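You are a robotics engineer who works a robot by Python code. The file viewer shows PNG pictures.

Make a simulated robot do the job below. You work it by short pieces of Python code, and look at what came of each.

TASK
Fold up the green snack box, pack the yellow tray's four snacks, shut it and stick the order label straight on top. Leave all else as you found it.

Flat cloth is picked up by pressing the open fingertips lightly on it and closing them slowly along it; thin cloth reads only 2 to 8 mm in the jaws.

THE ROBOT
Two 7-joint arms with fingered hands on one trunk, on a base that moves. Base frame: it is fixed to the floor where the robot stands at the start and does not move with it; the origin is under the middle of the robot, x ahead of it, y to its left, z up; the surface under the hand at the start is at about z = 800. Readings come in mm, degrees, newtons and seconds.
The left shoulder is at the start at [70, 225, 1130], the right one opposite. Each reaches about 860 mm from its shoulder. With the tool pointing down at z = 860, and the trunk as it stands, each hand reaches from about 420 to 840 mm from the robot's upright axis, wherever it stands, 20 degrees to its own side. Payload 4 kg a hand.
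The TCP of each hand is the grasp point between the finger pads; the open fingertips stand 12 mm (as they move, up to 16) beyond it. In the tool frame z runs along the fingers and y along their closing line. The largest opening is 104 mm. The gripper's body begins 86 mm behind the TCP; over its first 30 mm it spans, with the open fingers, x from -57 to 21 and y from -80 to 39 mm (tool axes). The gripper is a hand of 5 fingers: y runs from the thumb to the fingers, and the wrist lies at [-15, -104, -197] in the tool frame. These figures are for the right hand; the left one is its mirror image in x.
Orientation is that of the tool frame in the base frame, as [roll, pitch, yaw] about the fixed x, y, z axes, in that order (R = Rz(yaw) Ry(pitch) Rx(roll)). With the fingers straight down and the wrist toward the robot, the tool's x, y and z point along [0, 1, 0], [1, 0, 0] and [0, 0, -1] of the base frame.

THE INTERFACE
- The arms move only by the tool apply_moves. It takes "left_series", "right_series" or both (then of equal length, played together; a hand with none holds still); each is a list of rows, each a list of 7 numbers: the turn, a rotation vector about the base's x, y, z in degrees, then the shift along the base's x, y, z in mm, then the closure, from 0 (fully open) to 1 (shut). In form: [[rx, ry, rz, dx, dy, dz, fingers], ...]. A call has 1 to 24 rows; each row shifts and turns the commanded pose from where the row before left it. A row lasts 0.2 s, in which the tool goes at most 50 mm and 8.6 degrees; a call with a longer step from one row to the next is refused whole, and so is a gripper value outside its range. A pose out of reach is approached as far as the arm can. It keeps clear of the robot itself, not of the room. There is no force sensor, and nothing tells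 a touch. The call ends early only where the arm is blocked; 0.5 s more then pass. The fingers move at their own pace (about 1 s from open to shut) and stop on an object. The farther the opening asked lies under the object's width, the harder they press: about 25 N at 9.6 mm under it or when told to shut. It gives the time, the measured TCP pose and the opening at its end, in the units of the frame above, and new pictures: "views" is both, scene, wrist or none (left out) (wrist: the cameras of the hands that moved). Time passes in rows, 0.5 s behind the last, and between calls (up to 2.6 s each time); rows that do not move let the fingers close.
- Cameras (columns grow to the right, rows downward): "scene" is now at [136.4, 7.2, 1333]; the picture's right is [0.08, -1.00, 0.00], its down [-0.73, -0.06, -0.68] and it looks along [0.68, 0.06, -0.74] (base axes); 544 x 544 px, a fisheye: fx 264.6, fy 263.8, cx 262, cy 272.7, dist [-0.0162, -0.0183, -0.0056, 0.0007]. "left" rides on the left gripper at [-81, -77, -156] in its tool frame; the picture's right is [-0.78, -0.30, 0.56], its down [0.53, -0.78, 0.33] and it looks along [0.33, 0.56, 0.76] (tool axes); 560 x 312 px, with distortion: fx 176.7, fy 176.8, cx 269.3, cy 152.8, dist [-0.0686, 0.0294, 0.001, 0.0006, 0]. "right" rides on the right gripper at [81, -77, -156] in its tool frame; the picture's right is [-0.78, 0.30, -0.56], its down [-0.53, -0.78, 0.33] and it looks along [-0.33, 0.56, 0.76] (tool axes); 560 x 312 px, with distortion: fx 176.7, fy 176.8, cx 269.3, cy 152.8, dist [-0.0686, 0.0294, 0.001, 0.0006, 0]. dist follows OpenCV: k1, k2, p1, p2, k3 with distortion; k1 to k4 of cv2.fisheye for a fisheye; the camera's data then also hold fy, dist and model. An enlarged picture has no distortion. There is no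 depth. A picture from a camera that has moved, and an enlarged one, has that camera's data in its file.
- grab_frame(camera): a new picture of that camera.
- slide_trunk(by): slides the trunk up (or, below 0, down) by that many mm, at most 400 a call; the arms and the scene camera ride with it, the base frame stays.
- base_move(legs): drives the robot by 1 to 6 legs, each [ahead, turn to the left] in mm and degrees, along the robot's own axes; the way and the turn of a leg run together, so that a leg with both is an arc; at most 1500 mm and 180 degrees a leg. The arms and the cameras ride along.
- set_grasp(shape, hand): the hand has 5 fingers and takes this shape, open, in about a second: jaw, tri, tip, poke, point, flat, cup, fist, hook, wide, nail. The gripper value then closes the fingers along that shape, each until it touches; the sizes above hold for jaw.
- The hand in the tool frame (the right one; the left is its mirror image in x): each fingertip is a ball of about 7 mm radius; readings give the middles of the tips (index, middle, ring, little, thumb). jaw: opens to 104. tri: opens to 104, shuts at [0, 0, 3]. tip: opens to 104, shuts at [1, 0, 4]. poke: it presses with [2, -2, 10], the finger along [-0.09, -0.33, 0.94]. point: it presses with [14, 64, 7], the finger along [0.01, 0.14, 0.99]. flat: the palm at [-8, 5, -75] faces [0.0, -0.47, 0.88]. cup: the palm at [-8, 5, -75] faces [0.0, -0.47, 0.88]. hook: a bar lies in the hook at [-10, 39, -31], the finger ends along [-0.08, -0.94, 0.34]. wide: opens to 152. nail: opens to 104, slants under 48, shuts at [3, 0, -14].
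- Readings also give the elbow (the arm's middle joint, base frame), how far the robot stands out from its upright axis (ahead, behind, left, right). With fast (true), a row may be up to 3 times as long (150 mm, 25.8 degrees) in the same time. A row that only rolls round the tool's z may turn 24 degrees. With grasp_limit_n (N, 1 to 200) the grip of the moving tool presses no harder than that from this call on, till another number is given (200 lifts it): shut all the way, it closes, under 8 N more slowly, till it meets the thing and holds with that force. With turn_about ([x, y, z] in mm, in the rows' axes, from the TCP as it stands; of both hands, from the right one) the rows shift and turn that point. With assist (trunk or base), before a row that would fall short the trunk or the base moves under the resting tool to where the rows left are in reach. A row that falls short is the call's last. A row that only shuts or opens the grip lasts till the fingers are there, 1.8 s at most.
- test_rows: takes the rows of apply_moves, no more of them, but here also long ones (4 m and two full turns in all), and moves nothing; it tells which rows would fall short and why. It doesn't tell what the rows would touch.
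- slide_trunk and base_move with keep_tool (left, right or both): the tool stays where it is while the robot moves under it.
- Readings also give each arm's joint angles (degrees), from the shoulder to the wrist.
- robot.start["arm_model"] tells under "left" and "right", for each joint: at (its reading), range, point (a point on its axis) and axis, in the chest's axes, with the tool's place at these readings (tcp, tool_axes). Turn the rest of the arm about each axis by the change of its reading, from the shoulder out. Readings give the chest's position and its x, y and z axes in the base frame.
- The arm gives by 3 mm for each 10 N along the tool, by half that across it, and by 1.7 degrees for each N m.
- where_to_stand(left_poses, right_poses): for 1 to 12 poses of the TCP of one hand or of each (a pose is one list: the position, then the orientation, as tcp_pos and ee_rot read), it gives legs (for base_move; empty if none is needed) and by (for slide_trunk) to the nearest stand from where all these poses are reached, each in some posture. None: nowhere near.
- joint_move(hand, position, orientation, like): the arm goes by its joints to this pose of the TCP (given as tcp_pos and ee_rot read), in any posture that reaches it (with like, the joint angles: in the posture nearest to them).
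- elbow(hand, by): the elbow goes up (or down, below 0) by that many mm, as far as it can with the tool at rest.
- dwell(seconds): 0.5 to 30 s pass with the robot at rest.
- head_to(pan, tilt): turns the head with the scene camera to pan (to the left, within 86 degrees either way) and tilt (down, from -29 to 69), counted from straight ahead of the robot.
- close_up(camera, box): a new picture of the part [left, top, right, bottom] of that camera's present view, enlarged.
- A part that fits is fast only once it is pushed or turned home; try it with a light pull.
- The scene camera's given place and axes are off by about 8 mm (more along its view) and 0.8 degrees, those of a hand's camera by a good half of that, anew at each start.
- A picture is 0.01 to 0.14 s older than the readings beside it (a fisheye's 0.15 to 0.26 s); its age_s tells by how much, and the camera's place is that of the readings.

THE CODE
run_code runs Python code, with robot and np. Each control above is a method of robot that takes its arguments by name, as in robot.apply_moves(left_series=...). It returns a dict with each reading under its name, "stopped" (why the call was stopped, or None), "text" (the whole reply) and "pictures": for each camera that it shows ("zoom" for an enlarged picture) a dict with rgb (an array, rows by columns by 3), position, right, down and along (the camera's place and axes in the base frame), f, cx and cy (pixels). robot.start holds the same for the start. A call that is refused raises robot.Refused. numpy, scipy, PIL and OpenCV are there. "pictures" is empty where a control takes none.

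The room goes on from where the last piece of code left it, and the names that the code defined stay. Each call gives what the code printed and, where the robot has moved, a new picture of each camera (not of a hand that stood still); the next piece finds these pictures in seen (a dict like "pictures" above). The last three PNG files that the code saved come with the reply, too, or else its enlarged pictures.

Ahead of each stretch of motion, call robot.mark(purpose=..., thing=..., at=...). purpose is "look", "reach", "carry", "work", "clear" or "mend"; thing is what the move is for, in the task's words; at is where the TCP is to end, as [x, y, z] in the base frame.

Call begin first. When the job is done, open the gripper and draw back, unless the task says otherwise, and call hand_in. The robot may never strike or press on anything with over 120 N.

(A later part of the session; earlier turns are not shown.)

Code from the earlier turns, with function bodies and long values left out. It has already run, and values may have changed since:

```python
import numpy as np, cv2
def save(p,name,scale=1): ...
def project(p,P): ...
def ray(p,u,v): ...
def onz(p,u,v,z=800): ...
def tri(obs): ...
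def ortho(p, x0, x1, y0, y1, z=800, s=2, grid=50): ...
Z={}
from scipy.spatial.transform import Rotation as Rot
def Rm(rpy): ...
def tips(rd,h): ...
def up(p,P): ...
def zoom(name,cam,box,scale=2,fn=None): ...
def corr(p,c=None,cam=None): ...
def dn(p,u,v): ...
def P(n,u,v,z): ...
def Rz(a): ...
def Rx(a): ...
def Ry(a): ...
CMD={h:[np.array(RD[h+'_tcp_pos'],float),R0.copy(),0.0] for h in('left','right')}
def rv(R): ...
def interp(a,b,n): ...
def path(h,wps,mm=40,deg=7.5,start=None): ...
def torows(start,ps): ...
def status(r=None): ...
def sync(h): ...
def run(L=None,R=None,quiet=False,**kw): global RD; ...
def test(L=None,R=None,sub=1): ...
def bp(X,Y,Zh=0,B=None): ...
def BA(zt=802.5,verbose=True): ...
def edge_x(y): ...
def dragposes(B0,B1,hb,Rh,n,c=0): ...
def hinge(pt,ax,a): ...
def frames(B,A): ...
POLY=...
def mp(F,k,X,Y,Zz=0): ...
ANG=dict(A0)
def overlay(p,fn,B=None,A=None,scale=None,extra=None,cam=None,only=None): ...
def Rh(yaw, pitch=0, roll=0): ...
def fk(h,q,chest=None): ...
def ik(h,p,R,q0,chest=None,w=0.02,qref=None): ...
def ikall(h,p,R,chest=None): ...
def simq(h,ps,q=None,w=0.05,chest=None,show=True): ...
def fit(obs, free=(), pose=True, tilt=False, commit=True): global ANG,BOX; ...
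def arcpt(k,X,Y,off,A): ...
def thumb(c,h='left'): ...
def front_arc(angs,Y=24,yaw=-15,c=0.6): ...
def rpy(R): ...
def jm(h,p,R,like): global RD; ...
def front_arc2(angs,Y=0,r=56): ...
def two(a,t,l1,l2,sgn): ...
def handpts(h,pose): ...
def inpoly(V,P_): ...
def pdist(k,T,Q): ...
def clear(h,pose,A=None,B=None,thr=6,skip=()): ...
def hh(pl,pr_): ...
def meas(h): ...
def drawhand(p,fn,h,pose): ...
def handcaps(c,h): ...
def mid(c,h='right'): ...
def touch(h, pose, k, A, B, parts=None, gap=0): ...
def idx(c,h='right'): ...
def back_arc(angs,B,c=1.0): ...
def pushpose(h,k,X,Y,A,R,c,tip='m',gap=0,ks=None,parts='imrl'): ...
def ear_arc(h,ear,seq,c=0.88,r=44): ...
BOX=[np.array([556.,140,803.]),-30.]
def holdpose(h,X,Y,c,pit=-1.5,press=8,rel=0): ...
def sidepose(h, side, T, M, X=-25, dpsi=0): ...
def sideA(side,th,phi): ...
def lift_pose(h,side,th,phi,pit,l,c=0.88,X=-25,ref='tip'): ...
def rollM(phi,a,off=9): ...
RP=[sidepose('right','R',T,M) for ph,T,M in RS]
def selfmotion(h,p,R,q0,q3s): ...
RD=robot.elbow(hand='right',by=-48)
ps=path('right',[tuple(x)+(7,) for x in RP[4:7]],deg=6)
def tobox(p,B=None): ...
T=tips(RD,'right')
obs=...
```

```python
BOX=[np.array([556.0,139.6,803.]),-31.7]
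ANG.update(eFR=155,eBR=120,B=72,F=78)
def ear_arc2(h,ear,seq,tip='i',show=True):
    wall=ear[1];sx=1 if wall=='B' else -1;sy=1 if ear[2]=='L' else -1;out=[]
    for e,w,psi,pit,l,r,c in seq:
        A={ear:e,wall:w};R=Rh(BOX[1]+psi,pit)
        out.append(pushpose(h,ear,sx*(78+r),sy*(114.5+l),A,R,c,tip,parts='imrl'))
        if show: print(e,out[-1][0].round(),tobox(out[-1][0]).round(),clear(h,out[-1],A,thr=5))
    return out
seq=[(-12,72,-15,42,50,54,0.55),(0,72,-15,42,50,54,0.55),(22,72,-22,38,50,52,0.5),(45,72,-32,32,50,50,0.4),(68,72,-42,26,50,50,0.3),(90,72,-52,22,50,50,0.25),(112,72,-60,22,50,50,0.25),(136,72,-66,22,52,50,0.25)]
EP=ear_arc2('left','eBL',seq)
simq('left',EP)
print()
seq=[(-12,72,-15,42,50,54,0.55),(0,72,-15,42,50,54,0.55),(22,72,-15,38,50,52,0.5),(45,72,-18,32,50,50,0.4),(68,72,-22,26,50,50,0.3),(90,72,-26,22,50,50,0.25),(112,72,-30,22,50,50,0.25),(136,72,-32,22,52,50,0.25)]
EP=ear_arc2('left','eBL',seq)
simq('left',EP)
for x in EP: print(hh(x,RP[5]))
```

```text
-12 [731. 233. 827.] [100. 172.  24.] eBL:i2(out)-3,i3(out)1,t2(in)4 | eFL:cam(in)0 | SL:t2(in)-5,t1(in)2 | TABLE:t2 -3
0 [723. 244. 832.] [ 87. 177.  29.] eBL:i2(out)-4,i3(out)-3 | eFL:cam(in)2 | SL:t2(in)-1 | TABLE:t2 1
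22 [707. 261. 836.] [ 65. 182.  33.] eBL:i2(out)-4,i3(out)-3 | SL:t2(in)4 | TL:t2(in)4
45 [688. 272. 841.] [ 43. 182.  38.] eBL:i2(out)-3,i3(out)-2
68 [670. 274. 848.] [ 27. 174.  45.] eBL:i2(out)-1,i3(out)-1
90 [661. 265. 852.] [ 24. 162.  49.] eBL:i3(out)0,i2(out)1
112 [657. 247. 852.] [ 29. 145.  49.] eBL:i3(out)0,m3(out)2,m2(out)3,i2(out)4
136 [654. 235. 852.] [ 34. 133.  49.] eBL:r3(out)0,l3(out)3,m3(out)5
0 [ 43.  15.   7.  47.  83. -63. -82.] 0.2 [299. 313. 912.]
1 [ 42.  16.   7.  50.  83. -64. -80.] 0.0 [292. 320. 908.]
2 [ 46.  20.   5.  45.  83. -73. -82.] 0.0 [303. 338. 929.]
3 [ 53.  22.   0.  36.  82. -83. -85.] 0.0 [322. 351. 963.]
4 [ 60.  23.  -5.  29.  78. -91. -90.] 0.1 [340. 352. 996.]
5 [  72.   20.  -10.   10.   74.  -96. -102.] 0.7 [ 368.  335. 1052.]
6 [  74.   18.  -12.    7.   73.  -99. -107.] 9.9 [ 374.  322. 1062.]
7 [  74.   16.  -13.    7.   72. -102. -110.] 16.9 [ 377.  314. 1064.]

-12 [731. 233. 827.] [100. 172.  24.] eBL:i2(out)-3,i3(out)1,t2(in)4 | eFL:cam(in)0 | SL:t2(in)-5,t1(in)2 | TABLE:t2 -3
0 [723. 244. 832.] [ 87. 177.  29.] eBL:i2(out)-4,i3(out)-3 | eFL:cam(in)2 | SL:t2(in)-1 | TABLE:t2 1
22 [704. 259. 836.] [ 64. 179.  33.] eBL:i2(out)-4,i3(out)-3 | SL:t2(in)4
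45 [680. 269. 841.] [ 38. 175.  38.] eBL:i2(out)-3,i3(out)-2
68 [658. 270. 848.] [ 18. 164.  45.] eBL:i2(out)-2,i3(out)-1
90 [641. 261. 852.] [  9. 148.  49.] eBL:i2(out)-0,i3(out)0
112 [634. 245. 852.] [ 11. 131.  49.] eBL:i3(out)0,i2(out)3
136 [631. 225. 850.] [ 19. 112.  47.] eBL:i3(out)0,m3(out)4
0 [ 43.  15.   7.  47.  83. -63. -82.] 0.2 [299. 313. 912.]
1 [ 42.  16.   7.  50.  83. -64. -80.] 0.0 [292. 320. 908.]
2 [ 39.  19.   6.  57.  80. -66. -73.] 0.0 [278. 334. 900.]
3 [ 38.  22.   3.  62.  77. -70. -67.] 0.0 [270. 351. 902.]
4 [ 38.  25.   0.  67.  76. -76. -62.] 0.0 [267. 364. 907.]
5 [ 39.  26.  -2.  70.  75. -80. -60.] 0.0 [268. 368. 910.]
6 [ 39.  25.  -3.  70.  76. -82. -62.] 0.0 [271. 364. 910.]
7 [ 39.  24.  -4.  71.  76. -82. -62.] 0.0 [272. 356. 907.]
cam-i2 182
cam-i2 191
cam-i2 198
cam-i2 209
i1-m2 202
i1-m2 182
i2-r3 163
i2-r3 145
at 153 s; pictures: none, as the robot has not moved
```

```python
seq=[(-10,72,-15,33,55,56,0.6),(0,72,-15,33,53,55,0.6),(22,72,-15,30,51,53,0.55),(45,72,-18,27,50,50,0.42),(68,72,-22,24,50,50,0.3),(90,72,-26,22,50,50,0.25),(112,72,-30,22,50,50,0.25),(137,72,-32,22,52,50,0.25)]
EP=ear_arc2('left','eBL',seq)
c0=CMD['left'];Rb=Rz(BOX[1])
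up1=[c0[0]+[0,0,62],c0[1],0.15]
up2=[c0[0]+Rb@[14,30,100],Rh(BOX[1]-4,8),0.3]
g1=[EP[0][0]+Rb@[-22,12,48],EP[0][1],0.6]
g2=[EP[0][0]+Rb@[6,6,32],EP[0][1],0.6]
ap=path('left',[tuple(up1),tuple(up2),tuple(g1),tuple(g2)+(20,),tuple(EP[0])+(16,)],mm=36)
for x in ap: print(tobox(x[0]).round(),round(x[2],2),clear('left',x,thr=4))
simq('left',ap+EP,show=False)[-9]
```

```text
-10 [730. 242. 837.] [ 94. 179.  34.] eBL:i2(out)-1,i3(out)-0
0 [723. 248. 839.] [ 85. 180.  36.] eBL:i2(out)-2,i3(out)-1
22 [703. 260. 843.] [ 62. 180.  40.] eBL:i2(out)-3,i3(out)-2
45 [680. 269. 845.] [ 37. 175.  42.] eBL:i2(out)-3,i3(out)-2
68 [657. 270. 849.] [ 17. 164.  46.] eBL:i2(out)-2,i3(out)-1
90 [641. 261. 852.] [  9. 148.  49.] eBL:i2(out)-0,i3(out)0
112 [634. 245. 852.] [ 11. 131.  49.] eBL:i3(out)0,i2(out)3
137 [631. 224. 850.] [ 19. 111.  47.] eBL:i3(out)-0,m3(out)3
[-65.  41.  36.] 0.21 
[-65.  41.  67.] 0.15 
[-58.  56.  86.] 0.22 
[-51.  71. 105.] 0.3 
[-27.  95. 101.] 0.36 
[ -2. 119.  96.] 0.42 
[ 23. 143.  91.] 0.48 
[ 47. 167.  87.] 0.54 
[ 72. 191.  82.] 0.6 
[ 86. 188.  74.] 0.6 
[100. 185.  66.] 0.6 dL:i2(in)-3,i1(in)-3,m1(out)3,m2(out)4
[ 98. 183.  55.] 0.6 dL:i1(in)-2,i2(in)-1
[ 96. 181.  45.] 0.6 eBL:t2(in)4 | dL:i1(in)0,i2(in)1
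[ 94. 179.  34.] 0.6 eBL:t2(in)3
at 153 s; pictures: none, as the robot has not moved
```

```python
def lerp(a,b,t): return [a[0]+(b[0]-a[0])*t,Rm(rv(b[1]@a[1].T)*t)@a[1] if False else Rot.from_rotvec(np.radians(rv(b[1]@a[1].T))*t).as_matrix()@a[1],a[2]+(b[2]-a[2])*t]
g1=[EP[0][0]+Rb@[-22,18,46],EP[0][1],0.6]
g2=[EP[0][0]+Rb@[4,12,26],EP[0][1],0.6]
e0=[EP[0][0]+Rb@[0,2,0],EP[0][1],0.6]
ap=path('left',[tuple(up1),tuple(up2),tuple(g1),tuple(g2)+(20,),tuple(e0)+(16,)],mm=36)
for x in ap[-6:]: print(tobox(x[0]).round(),round(x[2],2),clear('left',x,thr=4))
ease=lerp(RP[4],RP[5],0.85)
robot.mark(purpose='mend',thing='green snack box: ease the press on the blocked inner wall',at=[float(v) for v in ease[0]])
run(R=path('right',[tuple(ease)+(6,)]))
print(np.round(tobox(tips(RD,'right')),1))
zoom('s','scene',[190,220,330,360],2);overlay(Z['s'],'s.png')
r=test(L=ap)
```

```text
[ 47. 171.  85.] 0.54 
[ 72. 197.  80.] 0.6 
[ 85. 194.  70.] 0.6 
[ 98. 191.  60.] 0.6 dL:i1(in)2,i2(in)3
[ 96. 186.  47.] 0.6 dL:i1(in)3
[ 94. 181.  34.] 0.6 eBL:t2(in)3
left tcp [523.5 209.4 817. ] err [1.8 1.  8.8] rot err [-0.3 -1.8  0.1] w 74.9 elbow [201.0, 419.4, 893.0] q [25.2, 36.7, -22.5, 110.9, 44.8, -80.6, 3.1]
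right tcp [481.3  69.4 877.7] err [-1.3  1.  11.2] rot err [ 1.5 -1.5  0.1] w 57.4 elbow [234.7, -342.2, 863.7] q [29.2, 23.5, -46.5, 115.7, 40.9, -44.7, -0.2]
[[ -33.5  -65.9   91.8]
 [ -16.4  -63.3   93.4]
 [   1.3  -70.    94.2]
 [  15.   -75.9  104.7]
 [ -26.8 -125.8   53.5]]
every row is in reach
left fingertips at the last pose, as now bent (base frame): [[754.0, 212.0, 859.0], [767.0, 222.0, 859.0], [777.0, 235.0, 862.0], [784.0, 251.0, 875.0], [706.0, 271.0, 810.0]]
at 154 s; pictures: scene, right, s.png
```

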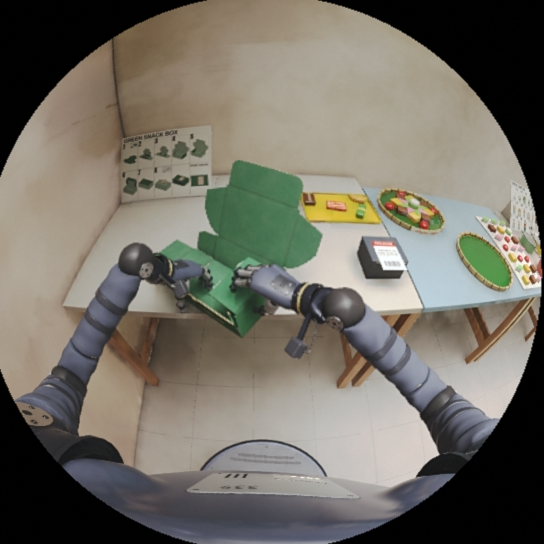

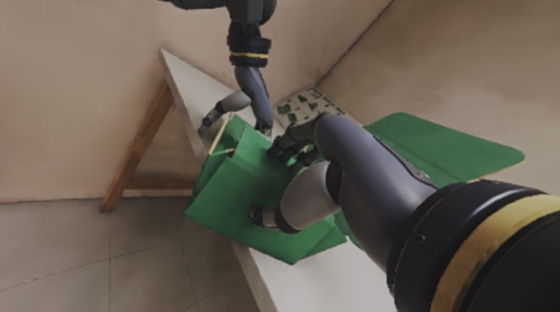

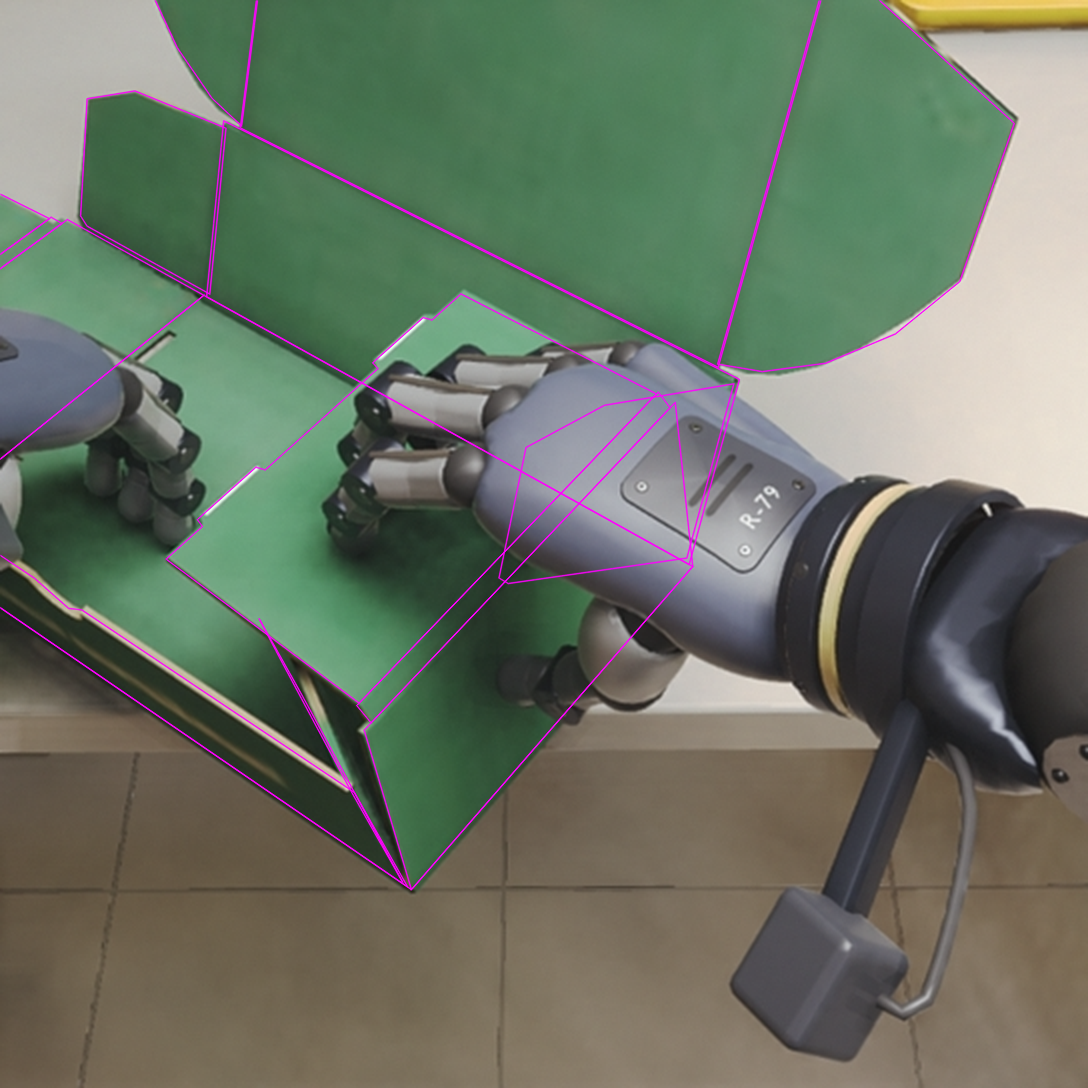

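```python
robot.mark(purpose='reach',thing='green snack box: back-left ear',at=[float(v) for v in e0[0]])
run(L=ap)
zoom('s','scene',[150,180,310,340],2);overlay(Z['s'],'s.png')
zoom('l','left',[100,40,460,240],2,'l.png')
```

```text
left tcp [731.  245.4 836.8] err [ 0.1  1.5 -0.3] rot err [ 0.1 -0.1  0.1] w 42.8 elbow [300.6, 347.2, 930.0] q [45.4, 22.3, -8.4, 51.1, 83.9, -59.5, -69.6]
right tcp [483.1  70.  879.6] err [ 0.5  1.6 13.1] rot err [ 1.7 -1.5  0.3] w 53.2 elbow [236.1, -342.2, 867.8] q [29.5, 23.4, -46.5, 115.8, 40.9, -44.8, -0.3]
at 158 s; pictures: scene, right, left, s.png, l.png
```

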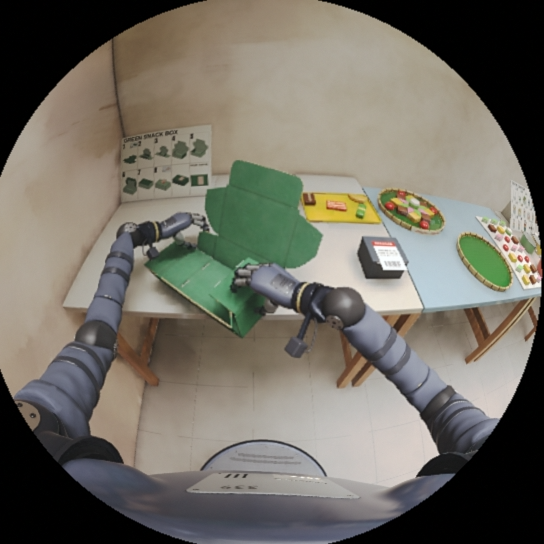

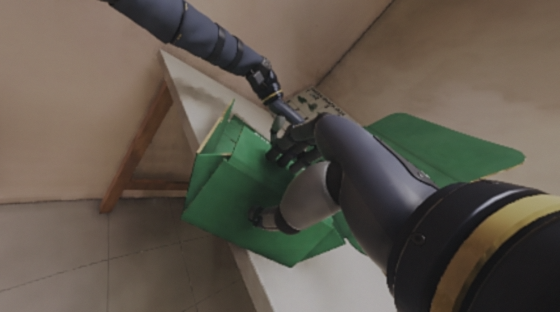

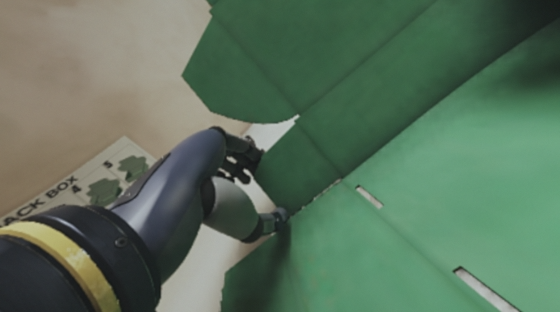

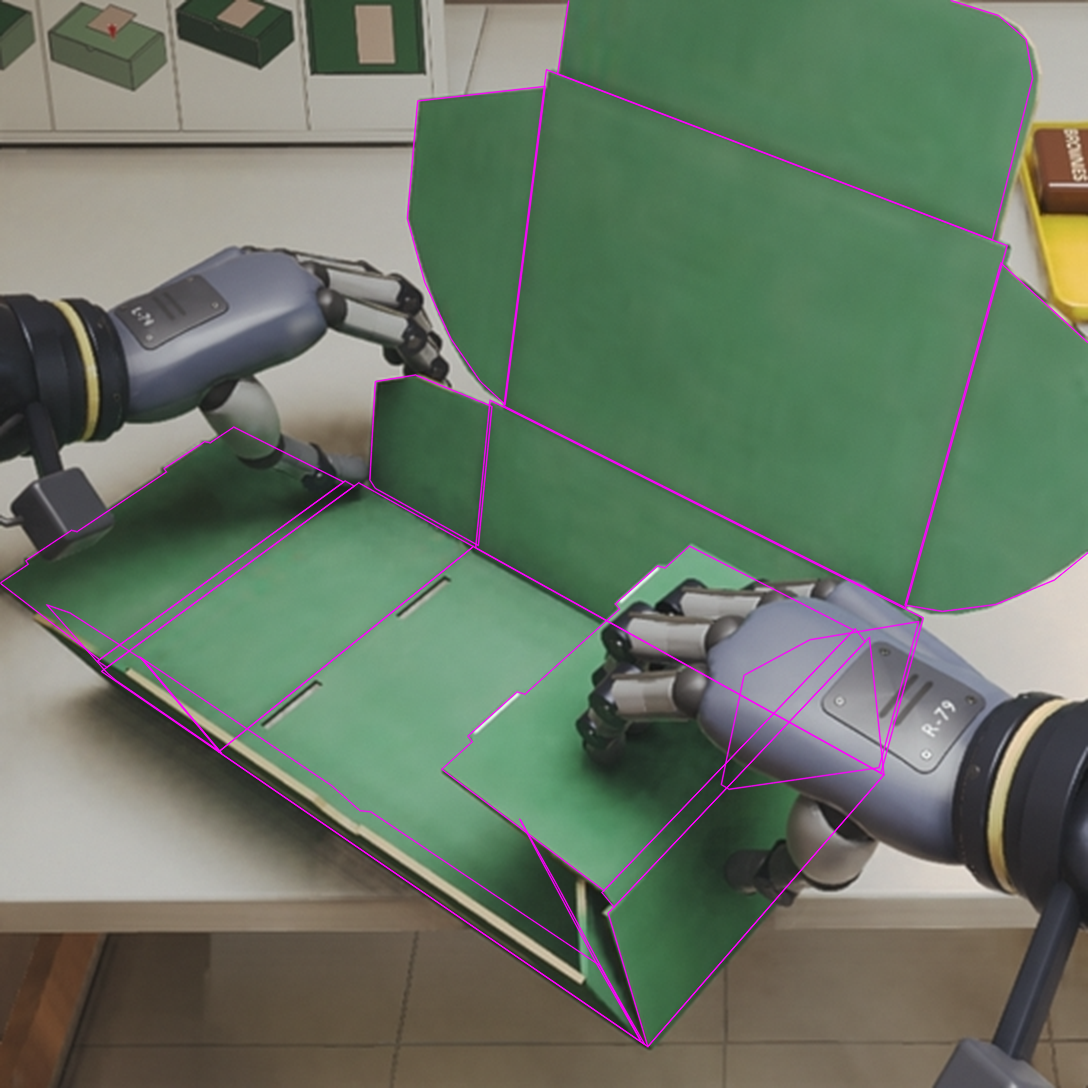

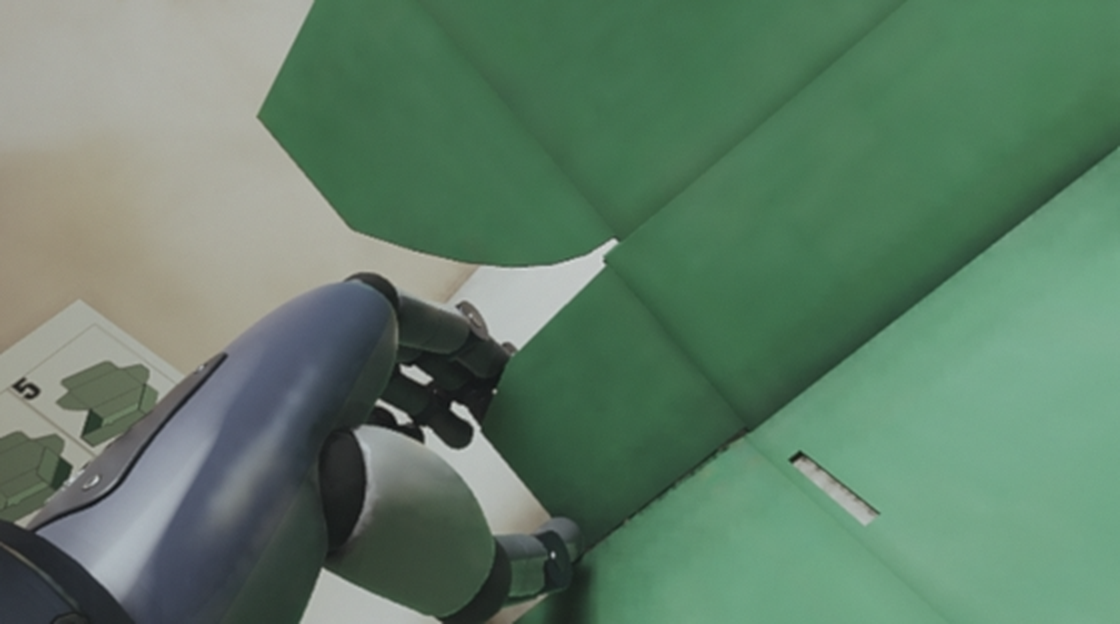

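```python
robot.mark(purpose='work',thing='green snack box: back-left ear',at=[float(v) for v in EP[-1][0]])
ps=path('left',[tuple(x)+(13,) for x in EP[1:6]],deg=6)
run(L=ps)
ANG.update(eBL=90,F=68,eFR=135)
zoom('s','scene',[150,180,310,340],2);overlay(Z['s'],'s.png')
zoom('l','left',[100,40,460,240],2);overlay(Z['l'],'l.png')
```

```text
left tcp [641.7 262.4 852. ] err [ 0.3  1.6 -0. ] rot err [-0.  -0.1 -0. ] w 78.1 elbow [262.0, 397.6, 922.6] q [38.9, 32.1, -11.4, 70.6, 83.4, -73.8, -58.7]
right tcp [482.3  71.4 879.7] err [-0.3  3.  13.2] rot err [ 1.6 -1.8  0.3] w 52.5 elbow [236.1, -342.2, 867.8] q [29.5, 23.4, -46.5, 115.9, 41.0, -44.7, -0.3]
at 160 s; pictures: scene, left, s.png, l.png
```

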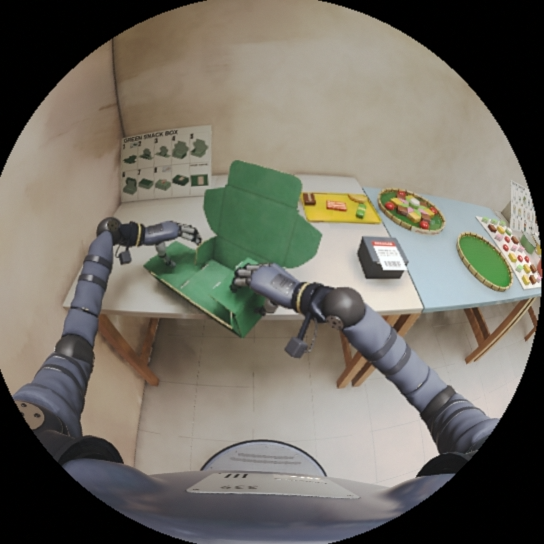

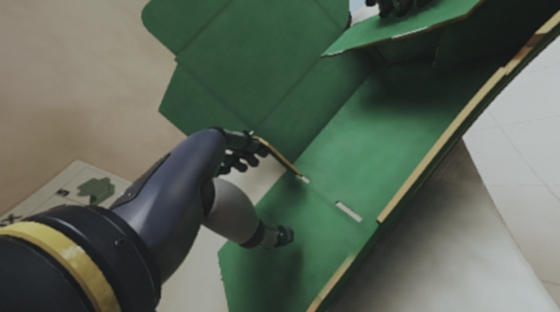

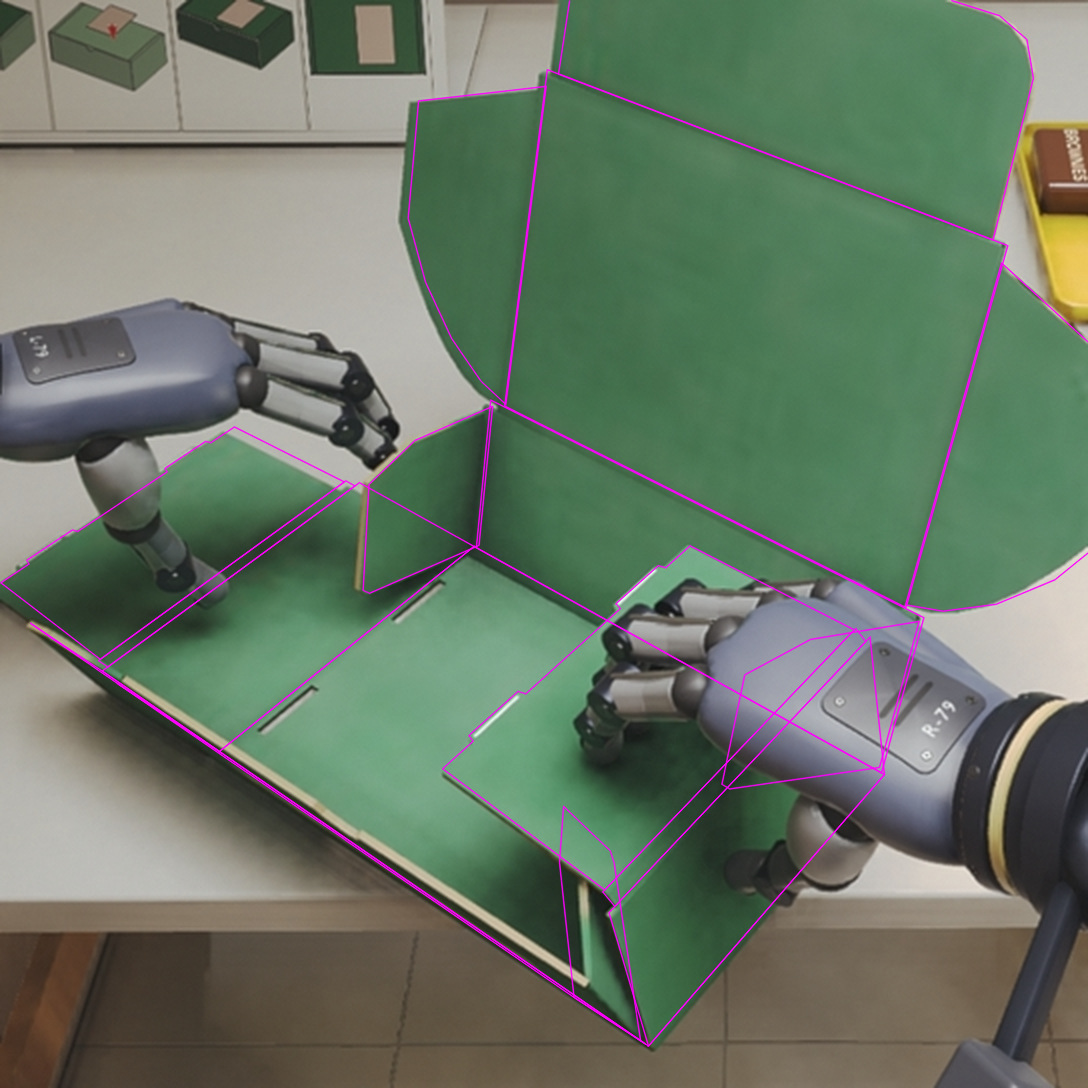

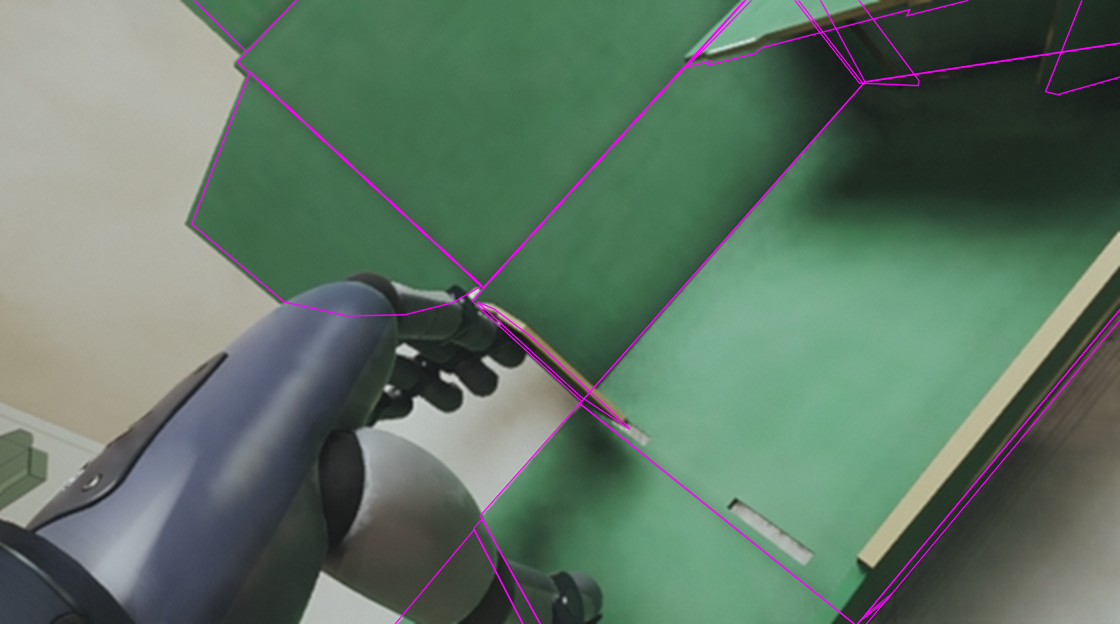

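```python
seq2=[(112,72,-30,22,50,50,0.25),(132,72,-32,22,52,50,0.25),(148,72,-34,22,54,50,0.25)]
EP2=ear_arc2('left','eBL',seq2)
ps=path('left',[tuple(x)+(13,) for x in EP2],deg=6)
run(L=ps)
ANG.update(eBL=148)
zoom('s','scene',[150,180,310,340],2);overlay(Z['s'],'s.png')
zoom('l','left',[100,40,460,240],2);overlay(Z['l'],'l.png')
```

```text
112 [634. 245. 852.] [ 11. 131.  49.] eBL:i3(out)0,i2(out)3
132 [631. 228. 850.] [ 17. 115.  47.] eBL:i3(out)0,m3(out)5
148 [632. 214. 848.] [ 26. 103.  45.] eBL:m3(out)0,i3(out)0,r3(out)1,m2(out)4
left tcp [631.9 215.4 848. ] err [-0.2  1.6  0.2] rot err [-0.1 -0.3  0.1] w 76.6 elbow [271.6, 377.9, 922.1] q [40.4, 28.7, -14.4, 70.4, 84.2, -76.7, -61.6]
right tcp [483.2  72.1 880.9] err [ 0.6  3.7 14.4] rot err [ 1.6 -1.6  0.3] w 53.2 elbow [236.4, -342.8, 866.6] q [29.5, 23.4, -46.5, 115.8, 40.9, -44.8, -0.3]
at 162 s; pictures: scene, left, s.png, l.png
```

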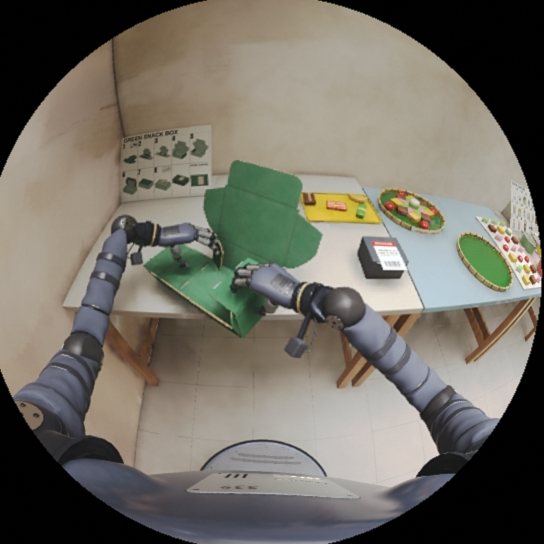

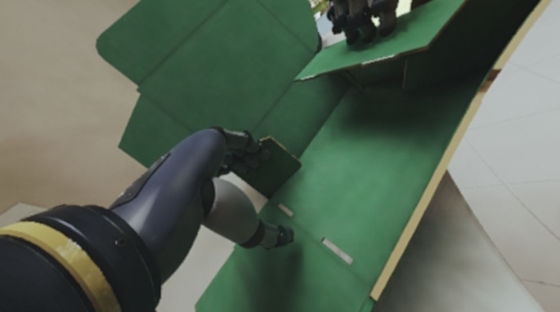

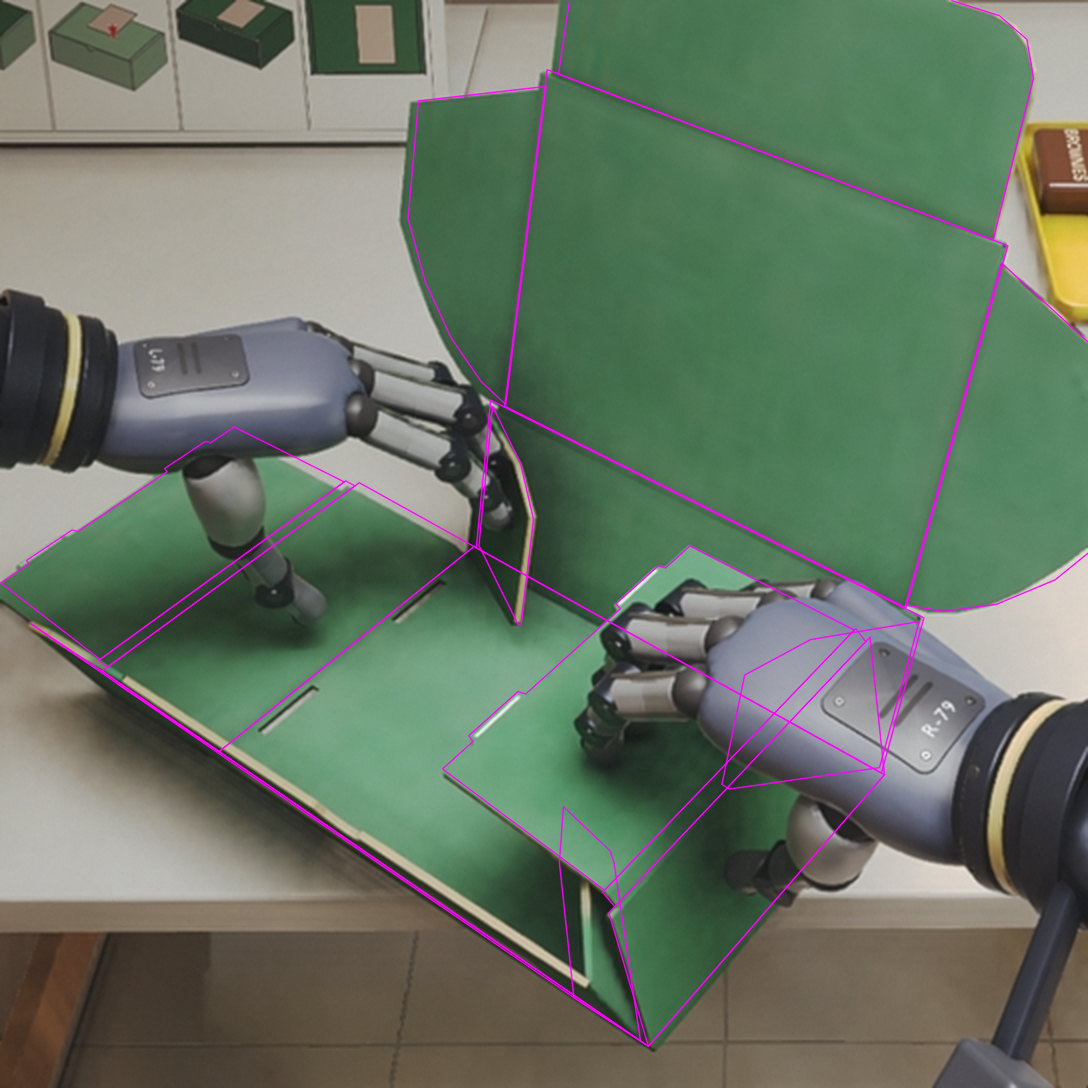

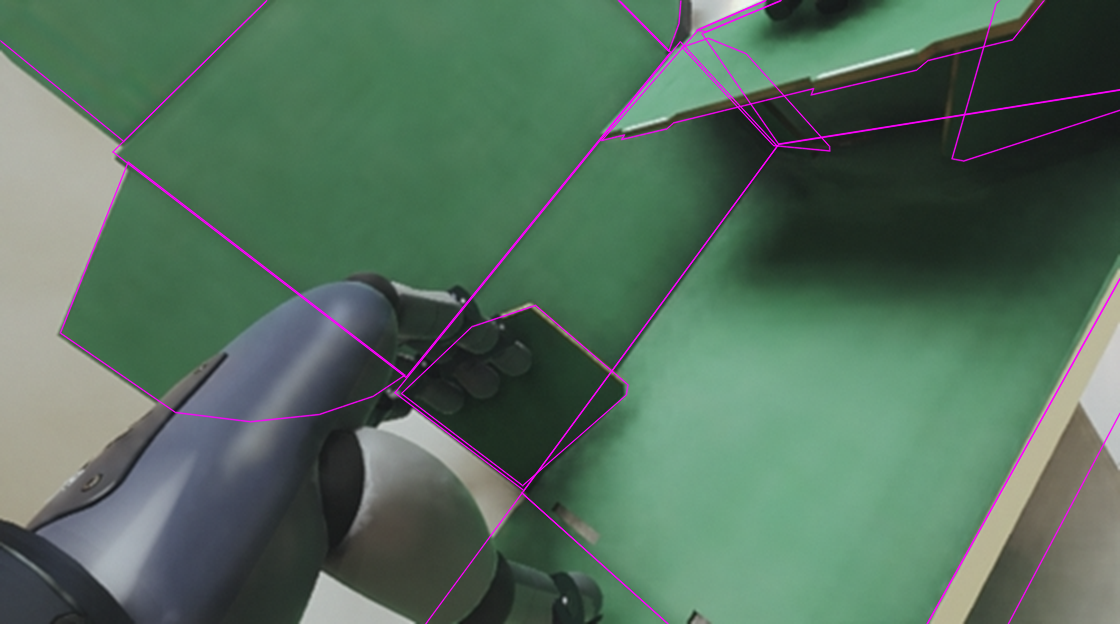

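```python
fit([('s',652,1048,'base',-78,-117.5),('s',472,548,'base',78,116),('s',222,755,'base',-78,116),('s',586,984,'F',-154.3,-116),('s',126,678,'F',-154.3,116),('s',492,406,'B',155.5,116),('s',922,622,'B',155.5,-116),('s',443,771,'IR',-70.5,-279.5),('s',689,547,'IR',70.5,-279.5),('s',610,912,'SR',-78,-195.5),('s',445,583,'base',57,111.5),('s',260,732,'base',-57,111.5)],free=['F','B','SR',('TR','IR')])
ANG['eBL']=85
w1=[bp(12,130,72),Rh(BOX[1]-28,20),0.2]
w2=[bp(-6,124,104),Rh(BOX[1]-14,14),0.1]
w3=[bp(-28,107,108),Rh(BOX[1],9),0.0]
ps=path('left',[tuple(w1)+(20,),tuple(w2),tuple(w3)],mm=30)
for x in ps: print(tobox(x[0]).round(),clear('left',x,thr=4))
robot.mark(purpose='reach',thing='green snack box: back-left ear and front wall',at=[float(v) for v in w3[0]])
run(L=ps)
RD=robot.set_grasp(shape='wide',hand='left');print(RD['left_fingertips'],RD['left_grip_width'])
print(tobox(tips(RD,'left')).round(1))
zoom('s','scene',[150,180,310,340],2);overlay(Z['s'],'s.png')
zoom('l','left',[100,60,460,260],2);overlay(Z['l'],'l.png')
```

```text
box [554.4 139.6 803. ] [-31.3] {'F': np.float64(72.4), 'B': np.float64(71.8), 'SR': np.float64(98.3), 'TR': np.float64(39.3), 'IR': np.float64(39.3)} res [0.8 1.1 1.6 1.3 1.1 2.9 1.7 0.4 0.4 1.2 2.7 2. ]
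[ 23. 112.  54.] eBL:r3(in)-3,r2(in)4
[ 17. 121.  63.] eBL:r3(out)-3,m3(in)3
[ 12. 130.  72.] eBL:m3(in)-5
[  6. 128.  83.] eBL:m3(in)4
[ -0. 126.  93.] 
[ -6. 124. 104.] 
[-17. 116. 106.] 
[-28. 107. 108.] 
left tcp [586.5 244.5 912.9] err [ 0.4 -1.1  1.9] rot err [-0.1 -0.1  0.1] w 99.3 elbow [237.5, 430.5, 931.4] q [35.1, 39.0, -15.9, 104.1, 55.8, -77.9, -4.7]
right tcp [482.4  69.6 878.4] err [-0.2  1.2 11.9] rot err [ 1.6 -1.6  0.3] w 52.9 elbow [236.4, -342.8, 866.6] q [29.4, 23.4, -46.5, 115.9, 40.9, -44.8, -0.2]
[[-6.4, 81.8, -12.2], [11.5, 81.6, -11.1], [27.6, 81.8, -14.9], [45.0, 74.0, -32.7], [-1.5, -83.3, -13.3]] 150.4
[[  51.8   99.8  135.2]
 [  51.8  117.7  134.1]
 [  51.4  133.8  137.8]
 [  40.8  151.2  154.1]
 [-111.4  104.7  109.9]]
at 165 s; pictures: scene, left, s.png, l.png
```

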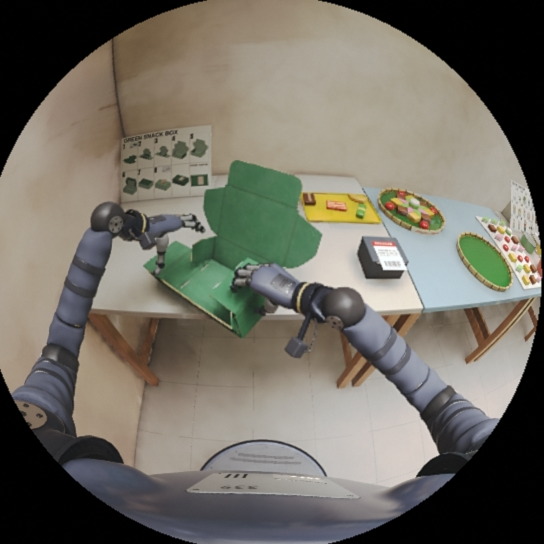

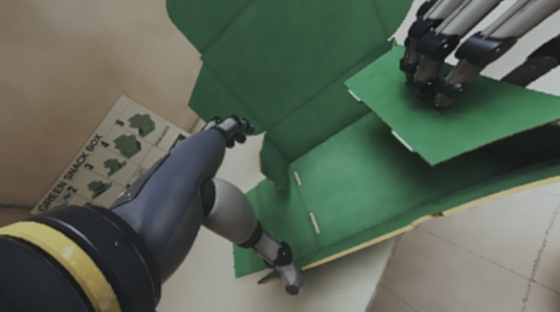

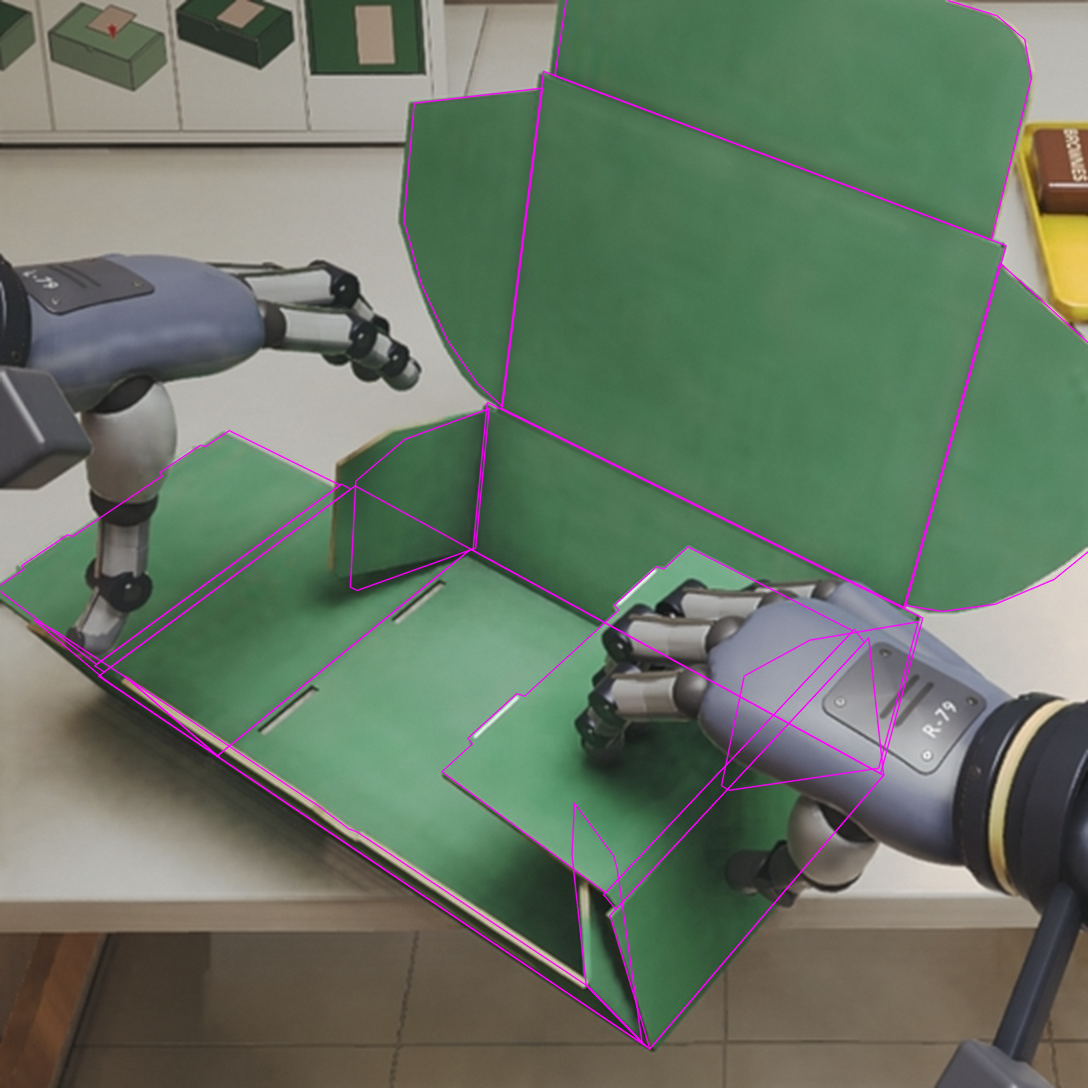

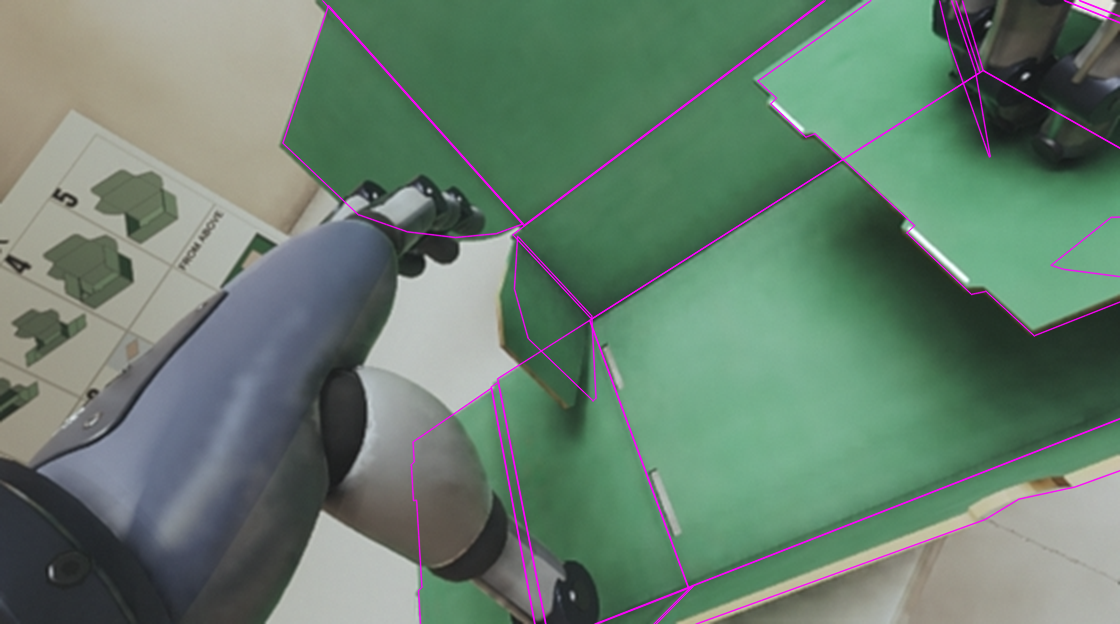

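```python
zoom('l2','left',[225,110,345,230],2)
zoom('s2','scene',[185,225,235,275],2)
ANG['eBL']=70
overlay(Z['l2'],'l.png',extra=tips(RD,'left'));overlay(Z['s2'],'s.png',extra=tips(RD,'left'))
```

```text
at 165 s; pictures: l.png, s.png
```

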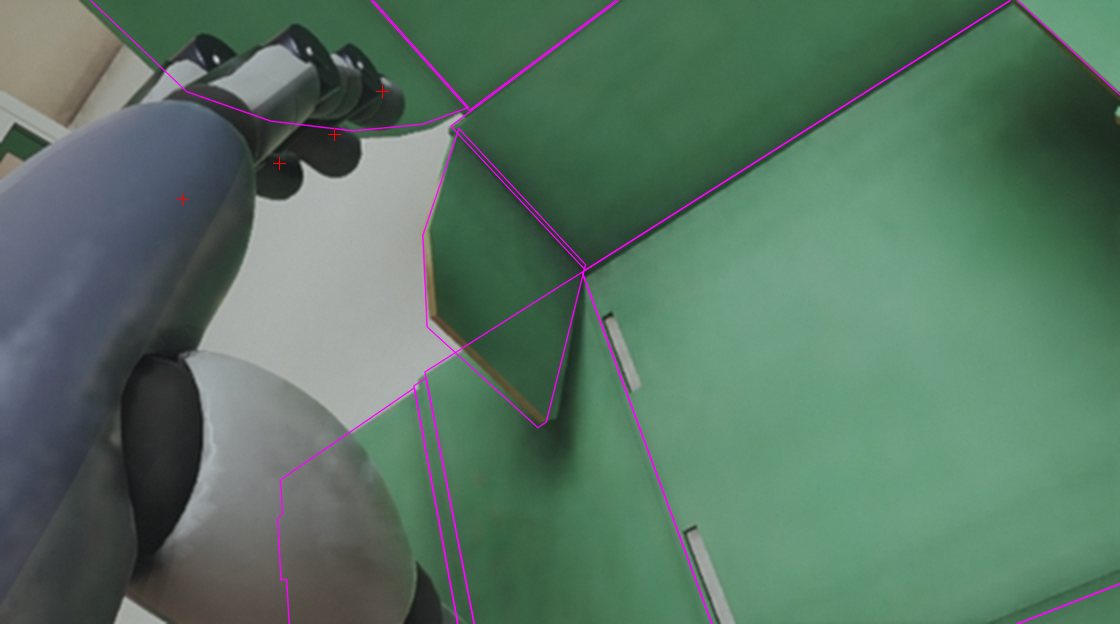

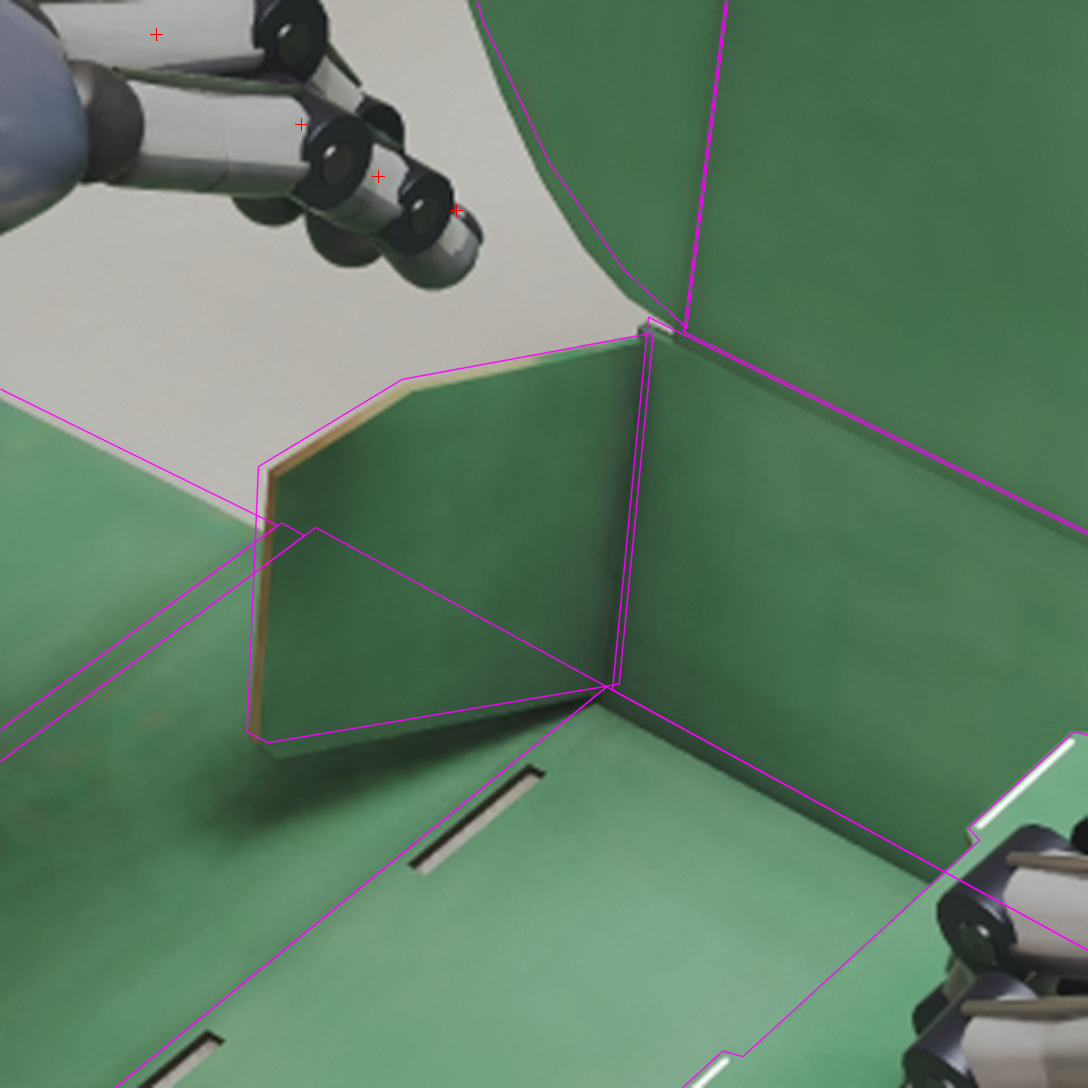

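```python
g=robot.grab_frame(camera='left');print([k for k in g.keys()])
def T2(*obs):
    from numpy.linalg import lstsq
    A=np.zeros((3,3));b=np.zeros(3);L=[]
    for n,u,v in obs:
        p=corr(Z[n]);uv=dn(p,u,v);d=ray(p,*uv);d=d/np.linalg.norm(d);M=np.eye(3)-np.outer(d,d);A+=M;b+=M@p['position'];L.append((M,p['position']))
    X=np.linalg.solve(A,b);return X,[round(float(np.linalg.norm(M@(X-o))),1) for M,o in L]
for nm,o in dict(idx=(('l2',379,103),('s2',437,246)),mid=(('l2',334,151),('s2',352,224)),ring=(('l2',279,176),('s2',276,184)),corner=(('l2',427,233),('s2',408,386)),tiptop=(('l2',434,317),('s2',273,473))).items():
    X,e=T2(*o);print(nm,tobox(X).round(1),e)
print(tobox(tips(RD,'left')).round(1))
print(tobox(mp(frames(BOX,ANG),'eBL',149.5,162.5)).round(1))
```

```text
['stopped', 'text', 'taken', 'pictures']
idx [ 46.1  99.5 134.7] [2.3, 2.3]
mid [ 42.9 115.7 134. ] [2.4, 2.4]
ring [ 37.8 126.7 141.1] [3.3, 3.3]
corner [ 57.3 129.4  81.5] [0.2, 0.2]
tiptop [ 30.3 135.3  78. ] [0.4, 0.4]
[[  51.8   99.8  135.2]
 [  51.8  117.7  134.1]
 [  51.4  133.8  137.8]
 [  40.8  151.2  154.1]
 [-111.4  104.7  109.9]]
[ 57.5 130.9  82. ]
at 165 s; pictures: none, as the robot has not moved
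```

```python
def wmid(c):
    y=7+75*(1-c);return np.array([11.3,y,min(3.8,-77+np.sqrt(85**2-(y-31)**2)-2*max(0,(y-59)/23))])
def wpose(X,Y,hm,c,pit,rel=0):
    R=Rh(BOX[1]+rel,pit);return [bp(X,Y,hm)-R@wmid(c),R,c]
a1=wpose(50,127,112,0,11);a2=wpose(50,127,97,0,11);a3=wpose(65,128,95,0,11);a4=wpose(65,128,85,0,10)
for a in(a1,a2,a3,a4): print(tobox(a[0]).round(1),tobox(a[0]+a[1]@[-1.5,-83.3,-13.3]).round(1))
robot.mark(purpose='reach',thing='green snack box: back-left ear and front wall',at=[float(v) for v in a4[0]])
run(L=path('left',[tuple(a1)+(20,),tuple(a2)+(12,),tuple(a3)+(8,),tuple(a4)+(5,)]))
print(RD['left_fingertips']);print(tobox(tips(RD,'left')).round(1))
zoom('l2','left',[205,100,365,310],2,'l.png')
zoom('s2','scene',[160,215,240,295],2,'s.png')
```

```text
[-28.4 115.7  85.6] [-112.7  114.2   82.7]
[-28.4 115.7  70.6] [-112.7  114.2   67.7]
[-13.4 116.7  68.6] [-97.7 115.2  65.7]
[-13.8 116.7  59.9] [-98.2 115.2  58.6]
left tcp [602.4 248.6 869.5] err [-0.8  2.   6.6] rot err [ 0.5  0.4 -0.2] w 151.7 elbow [230.1, 422.1, 916.6] q [32.7, 37.3, -17.2, 98.5, 54.4, -71.9, -9.5]
right tcp [483.5  68.9 880.2] err [ 0.9  0.5 13.7] rot err [ 1.5 -1.6  0. ] w 52.5 elbow [234.9, -340.9, 867.4] q [29.4, 23.5, -46.4, 115.8, 40.7, -44.9, -0.1]
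[[-5.5, 81.5, -14.4], [10.7, 83.4, -12.9], [28.9, 84.2, -17.8], [44.8, 76.9, -37.0], [0.8, -84.9, -15.7]]
[[  62.4  112.1   94. ]
 [  64.6  128.3   92.9]
 [  64.7  146.5   97.9]
 [  54.4  162.4  115.7]
 [-101.9  119.1   68.1]]
at 167 s; pictures: scene, left, l.png, s.png
```

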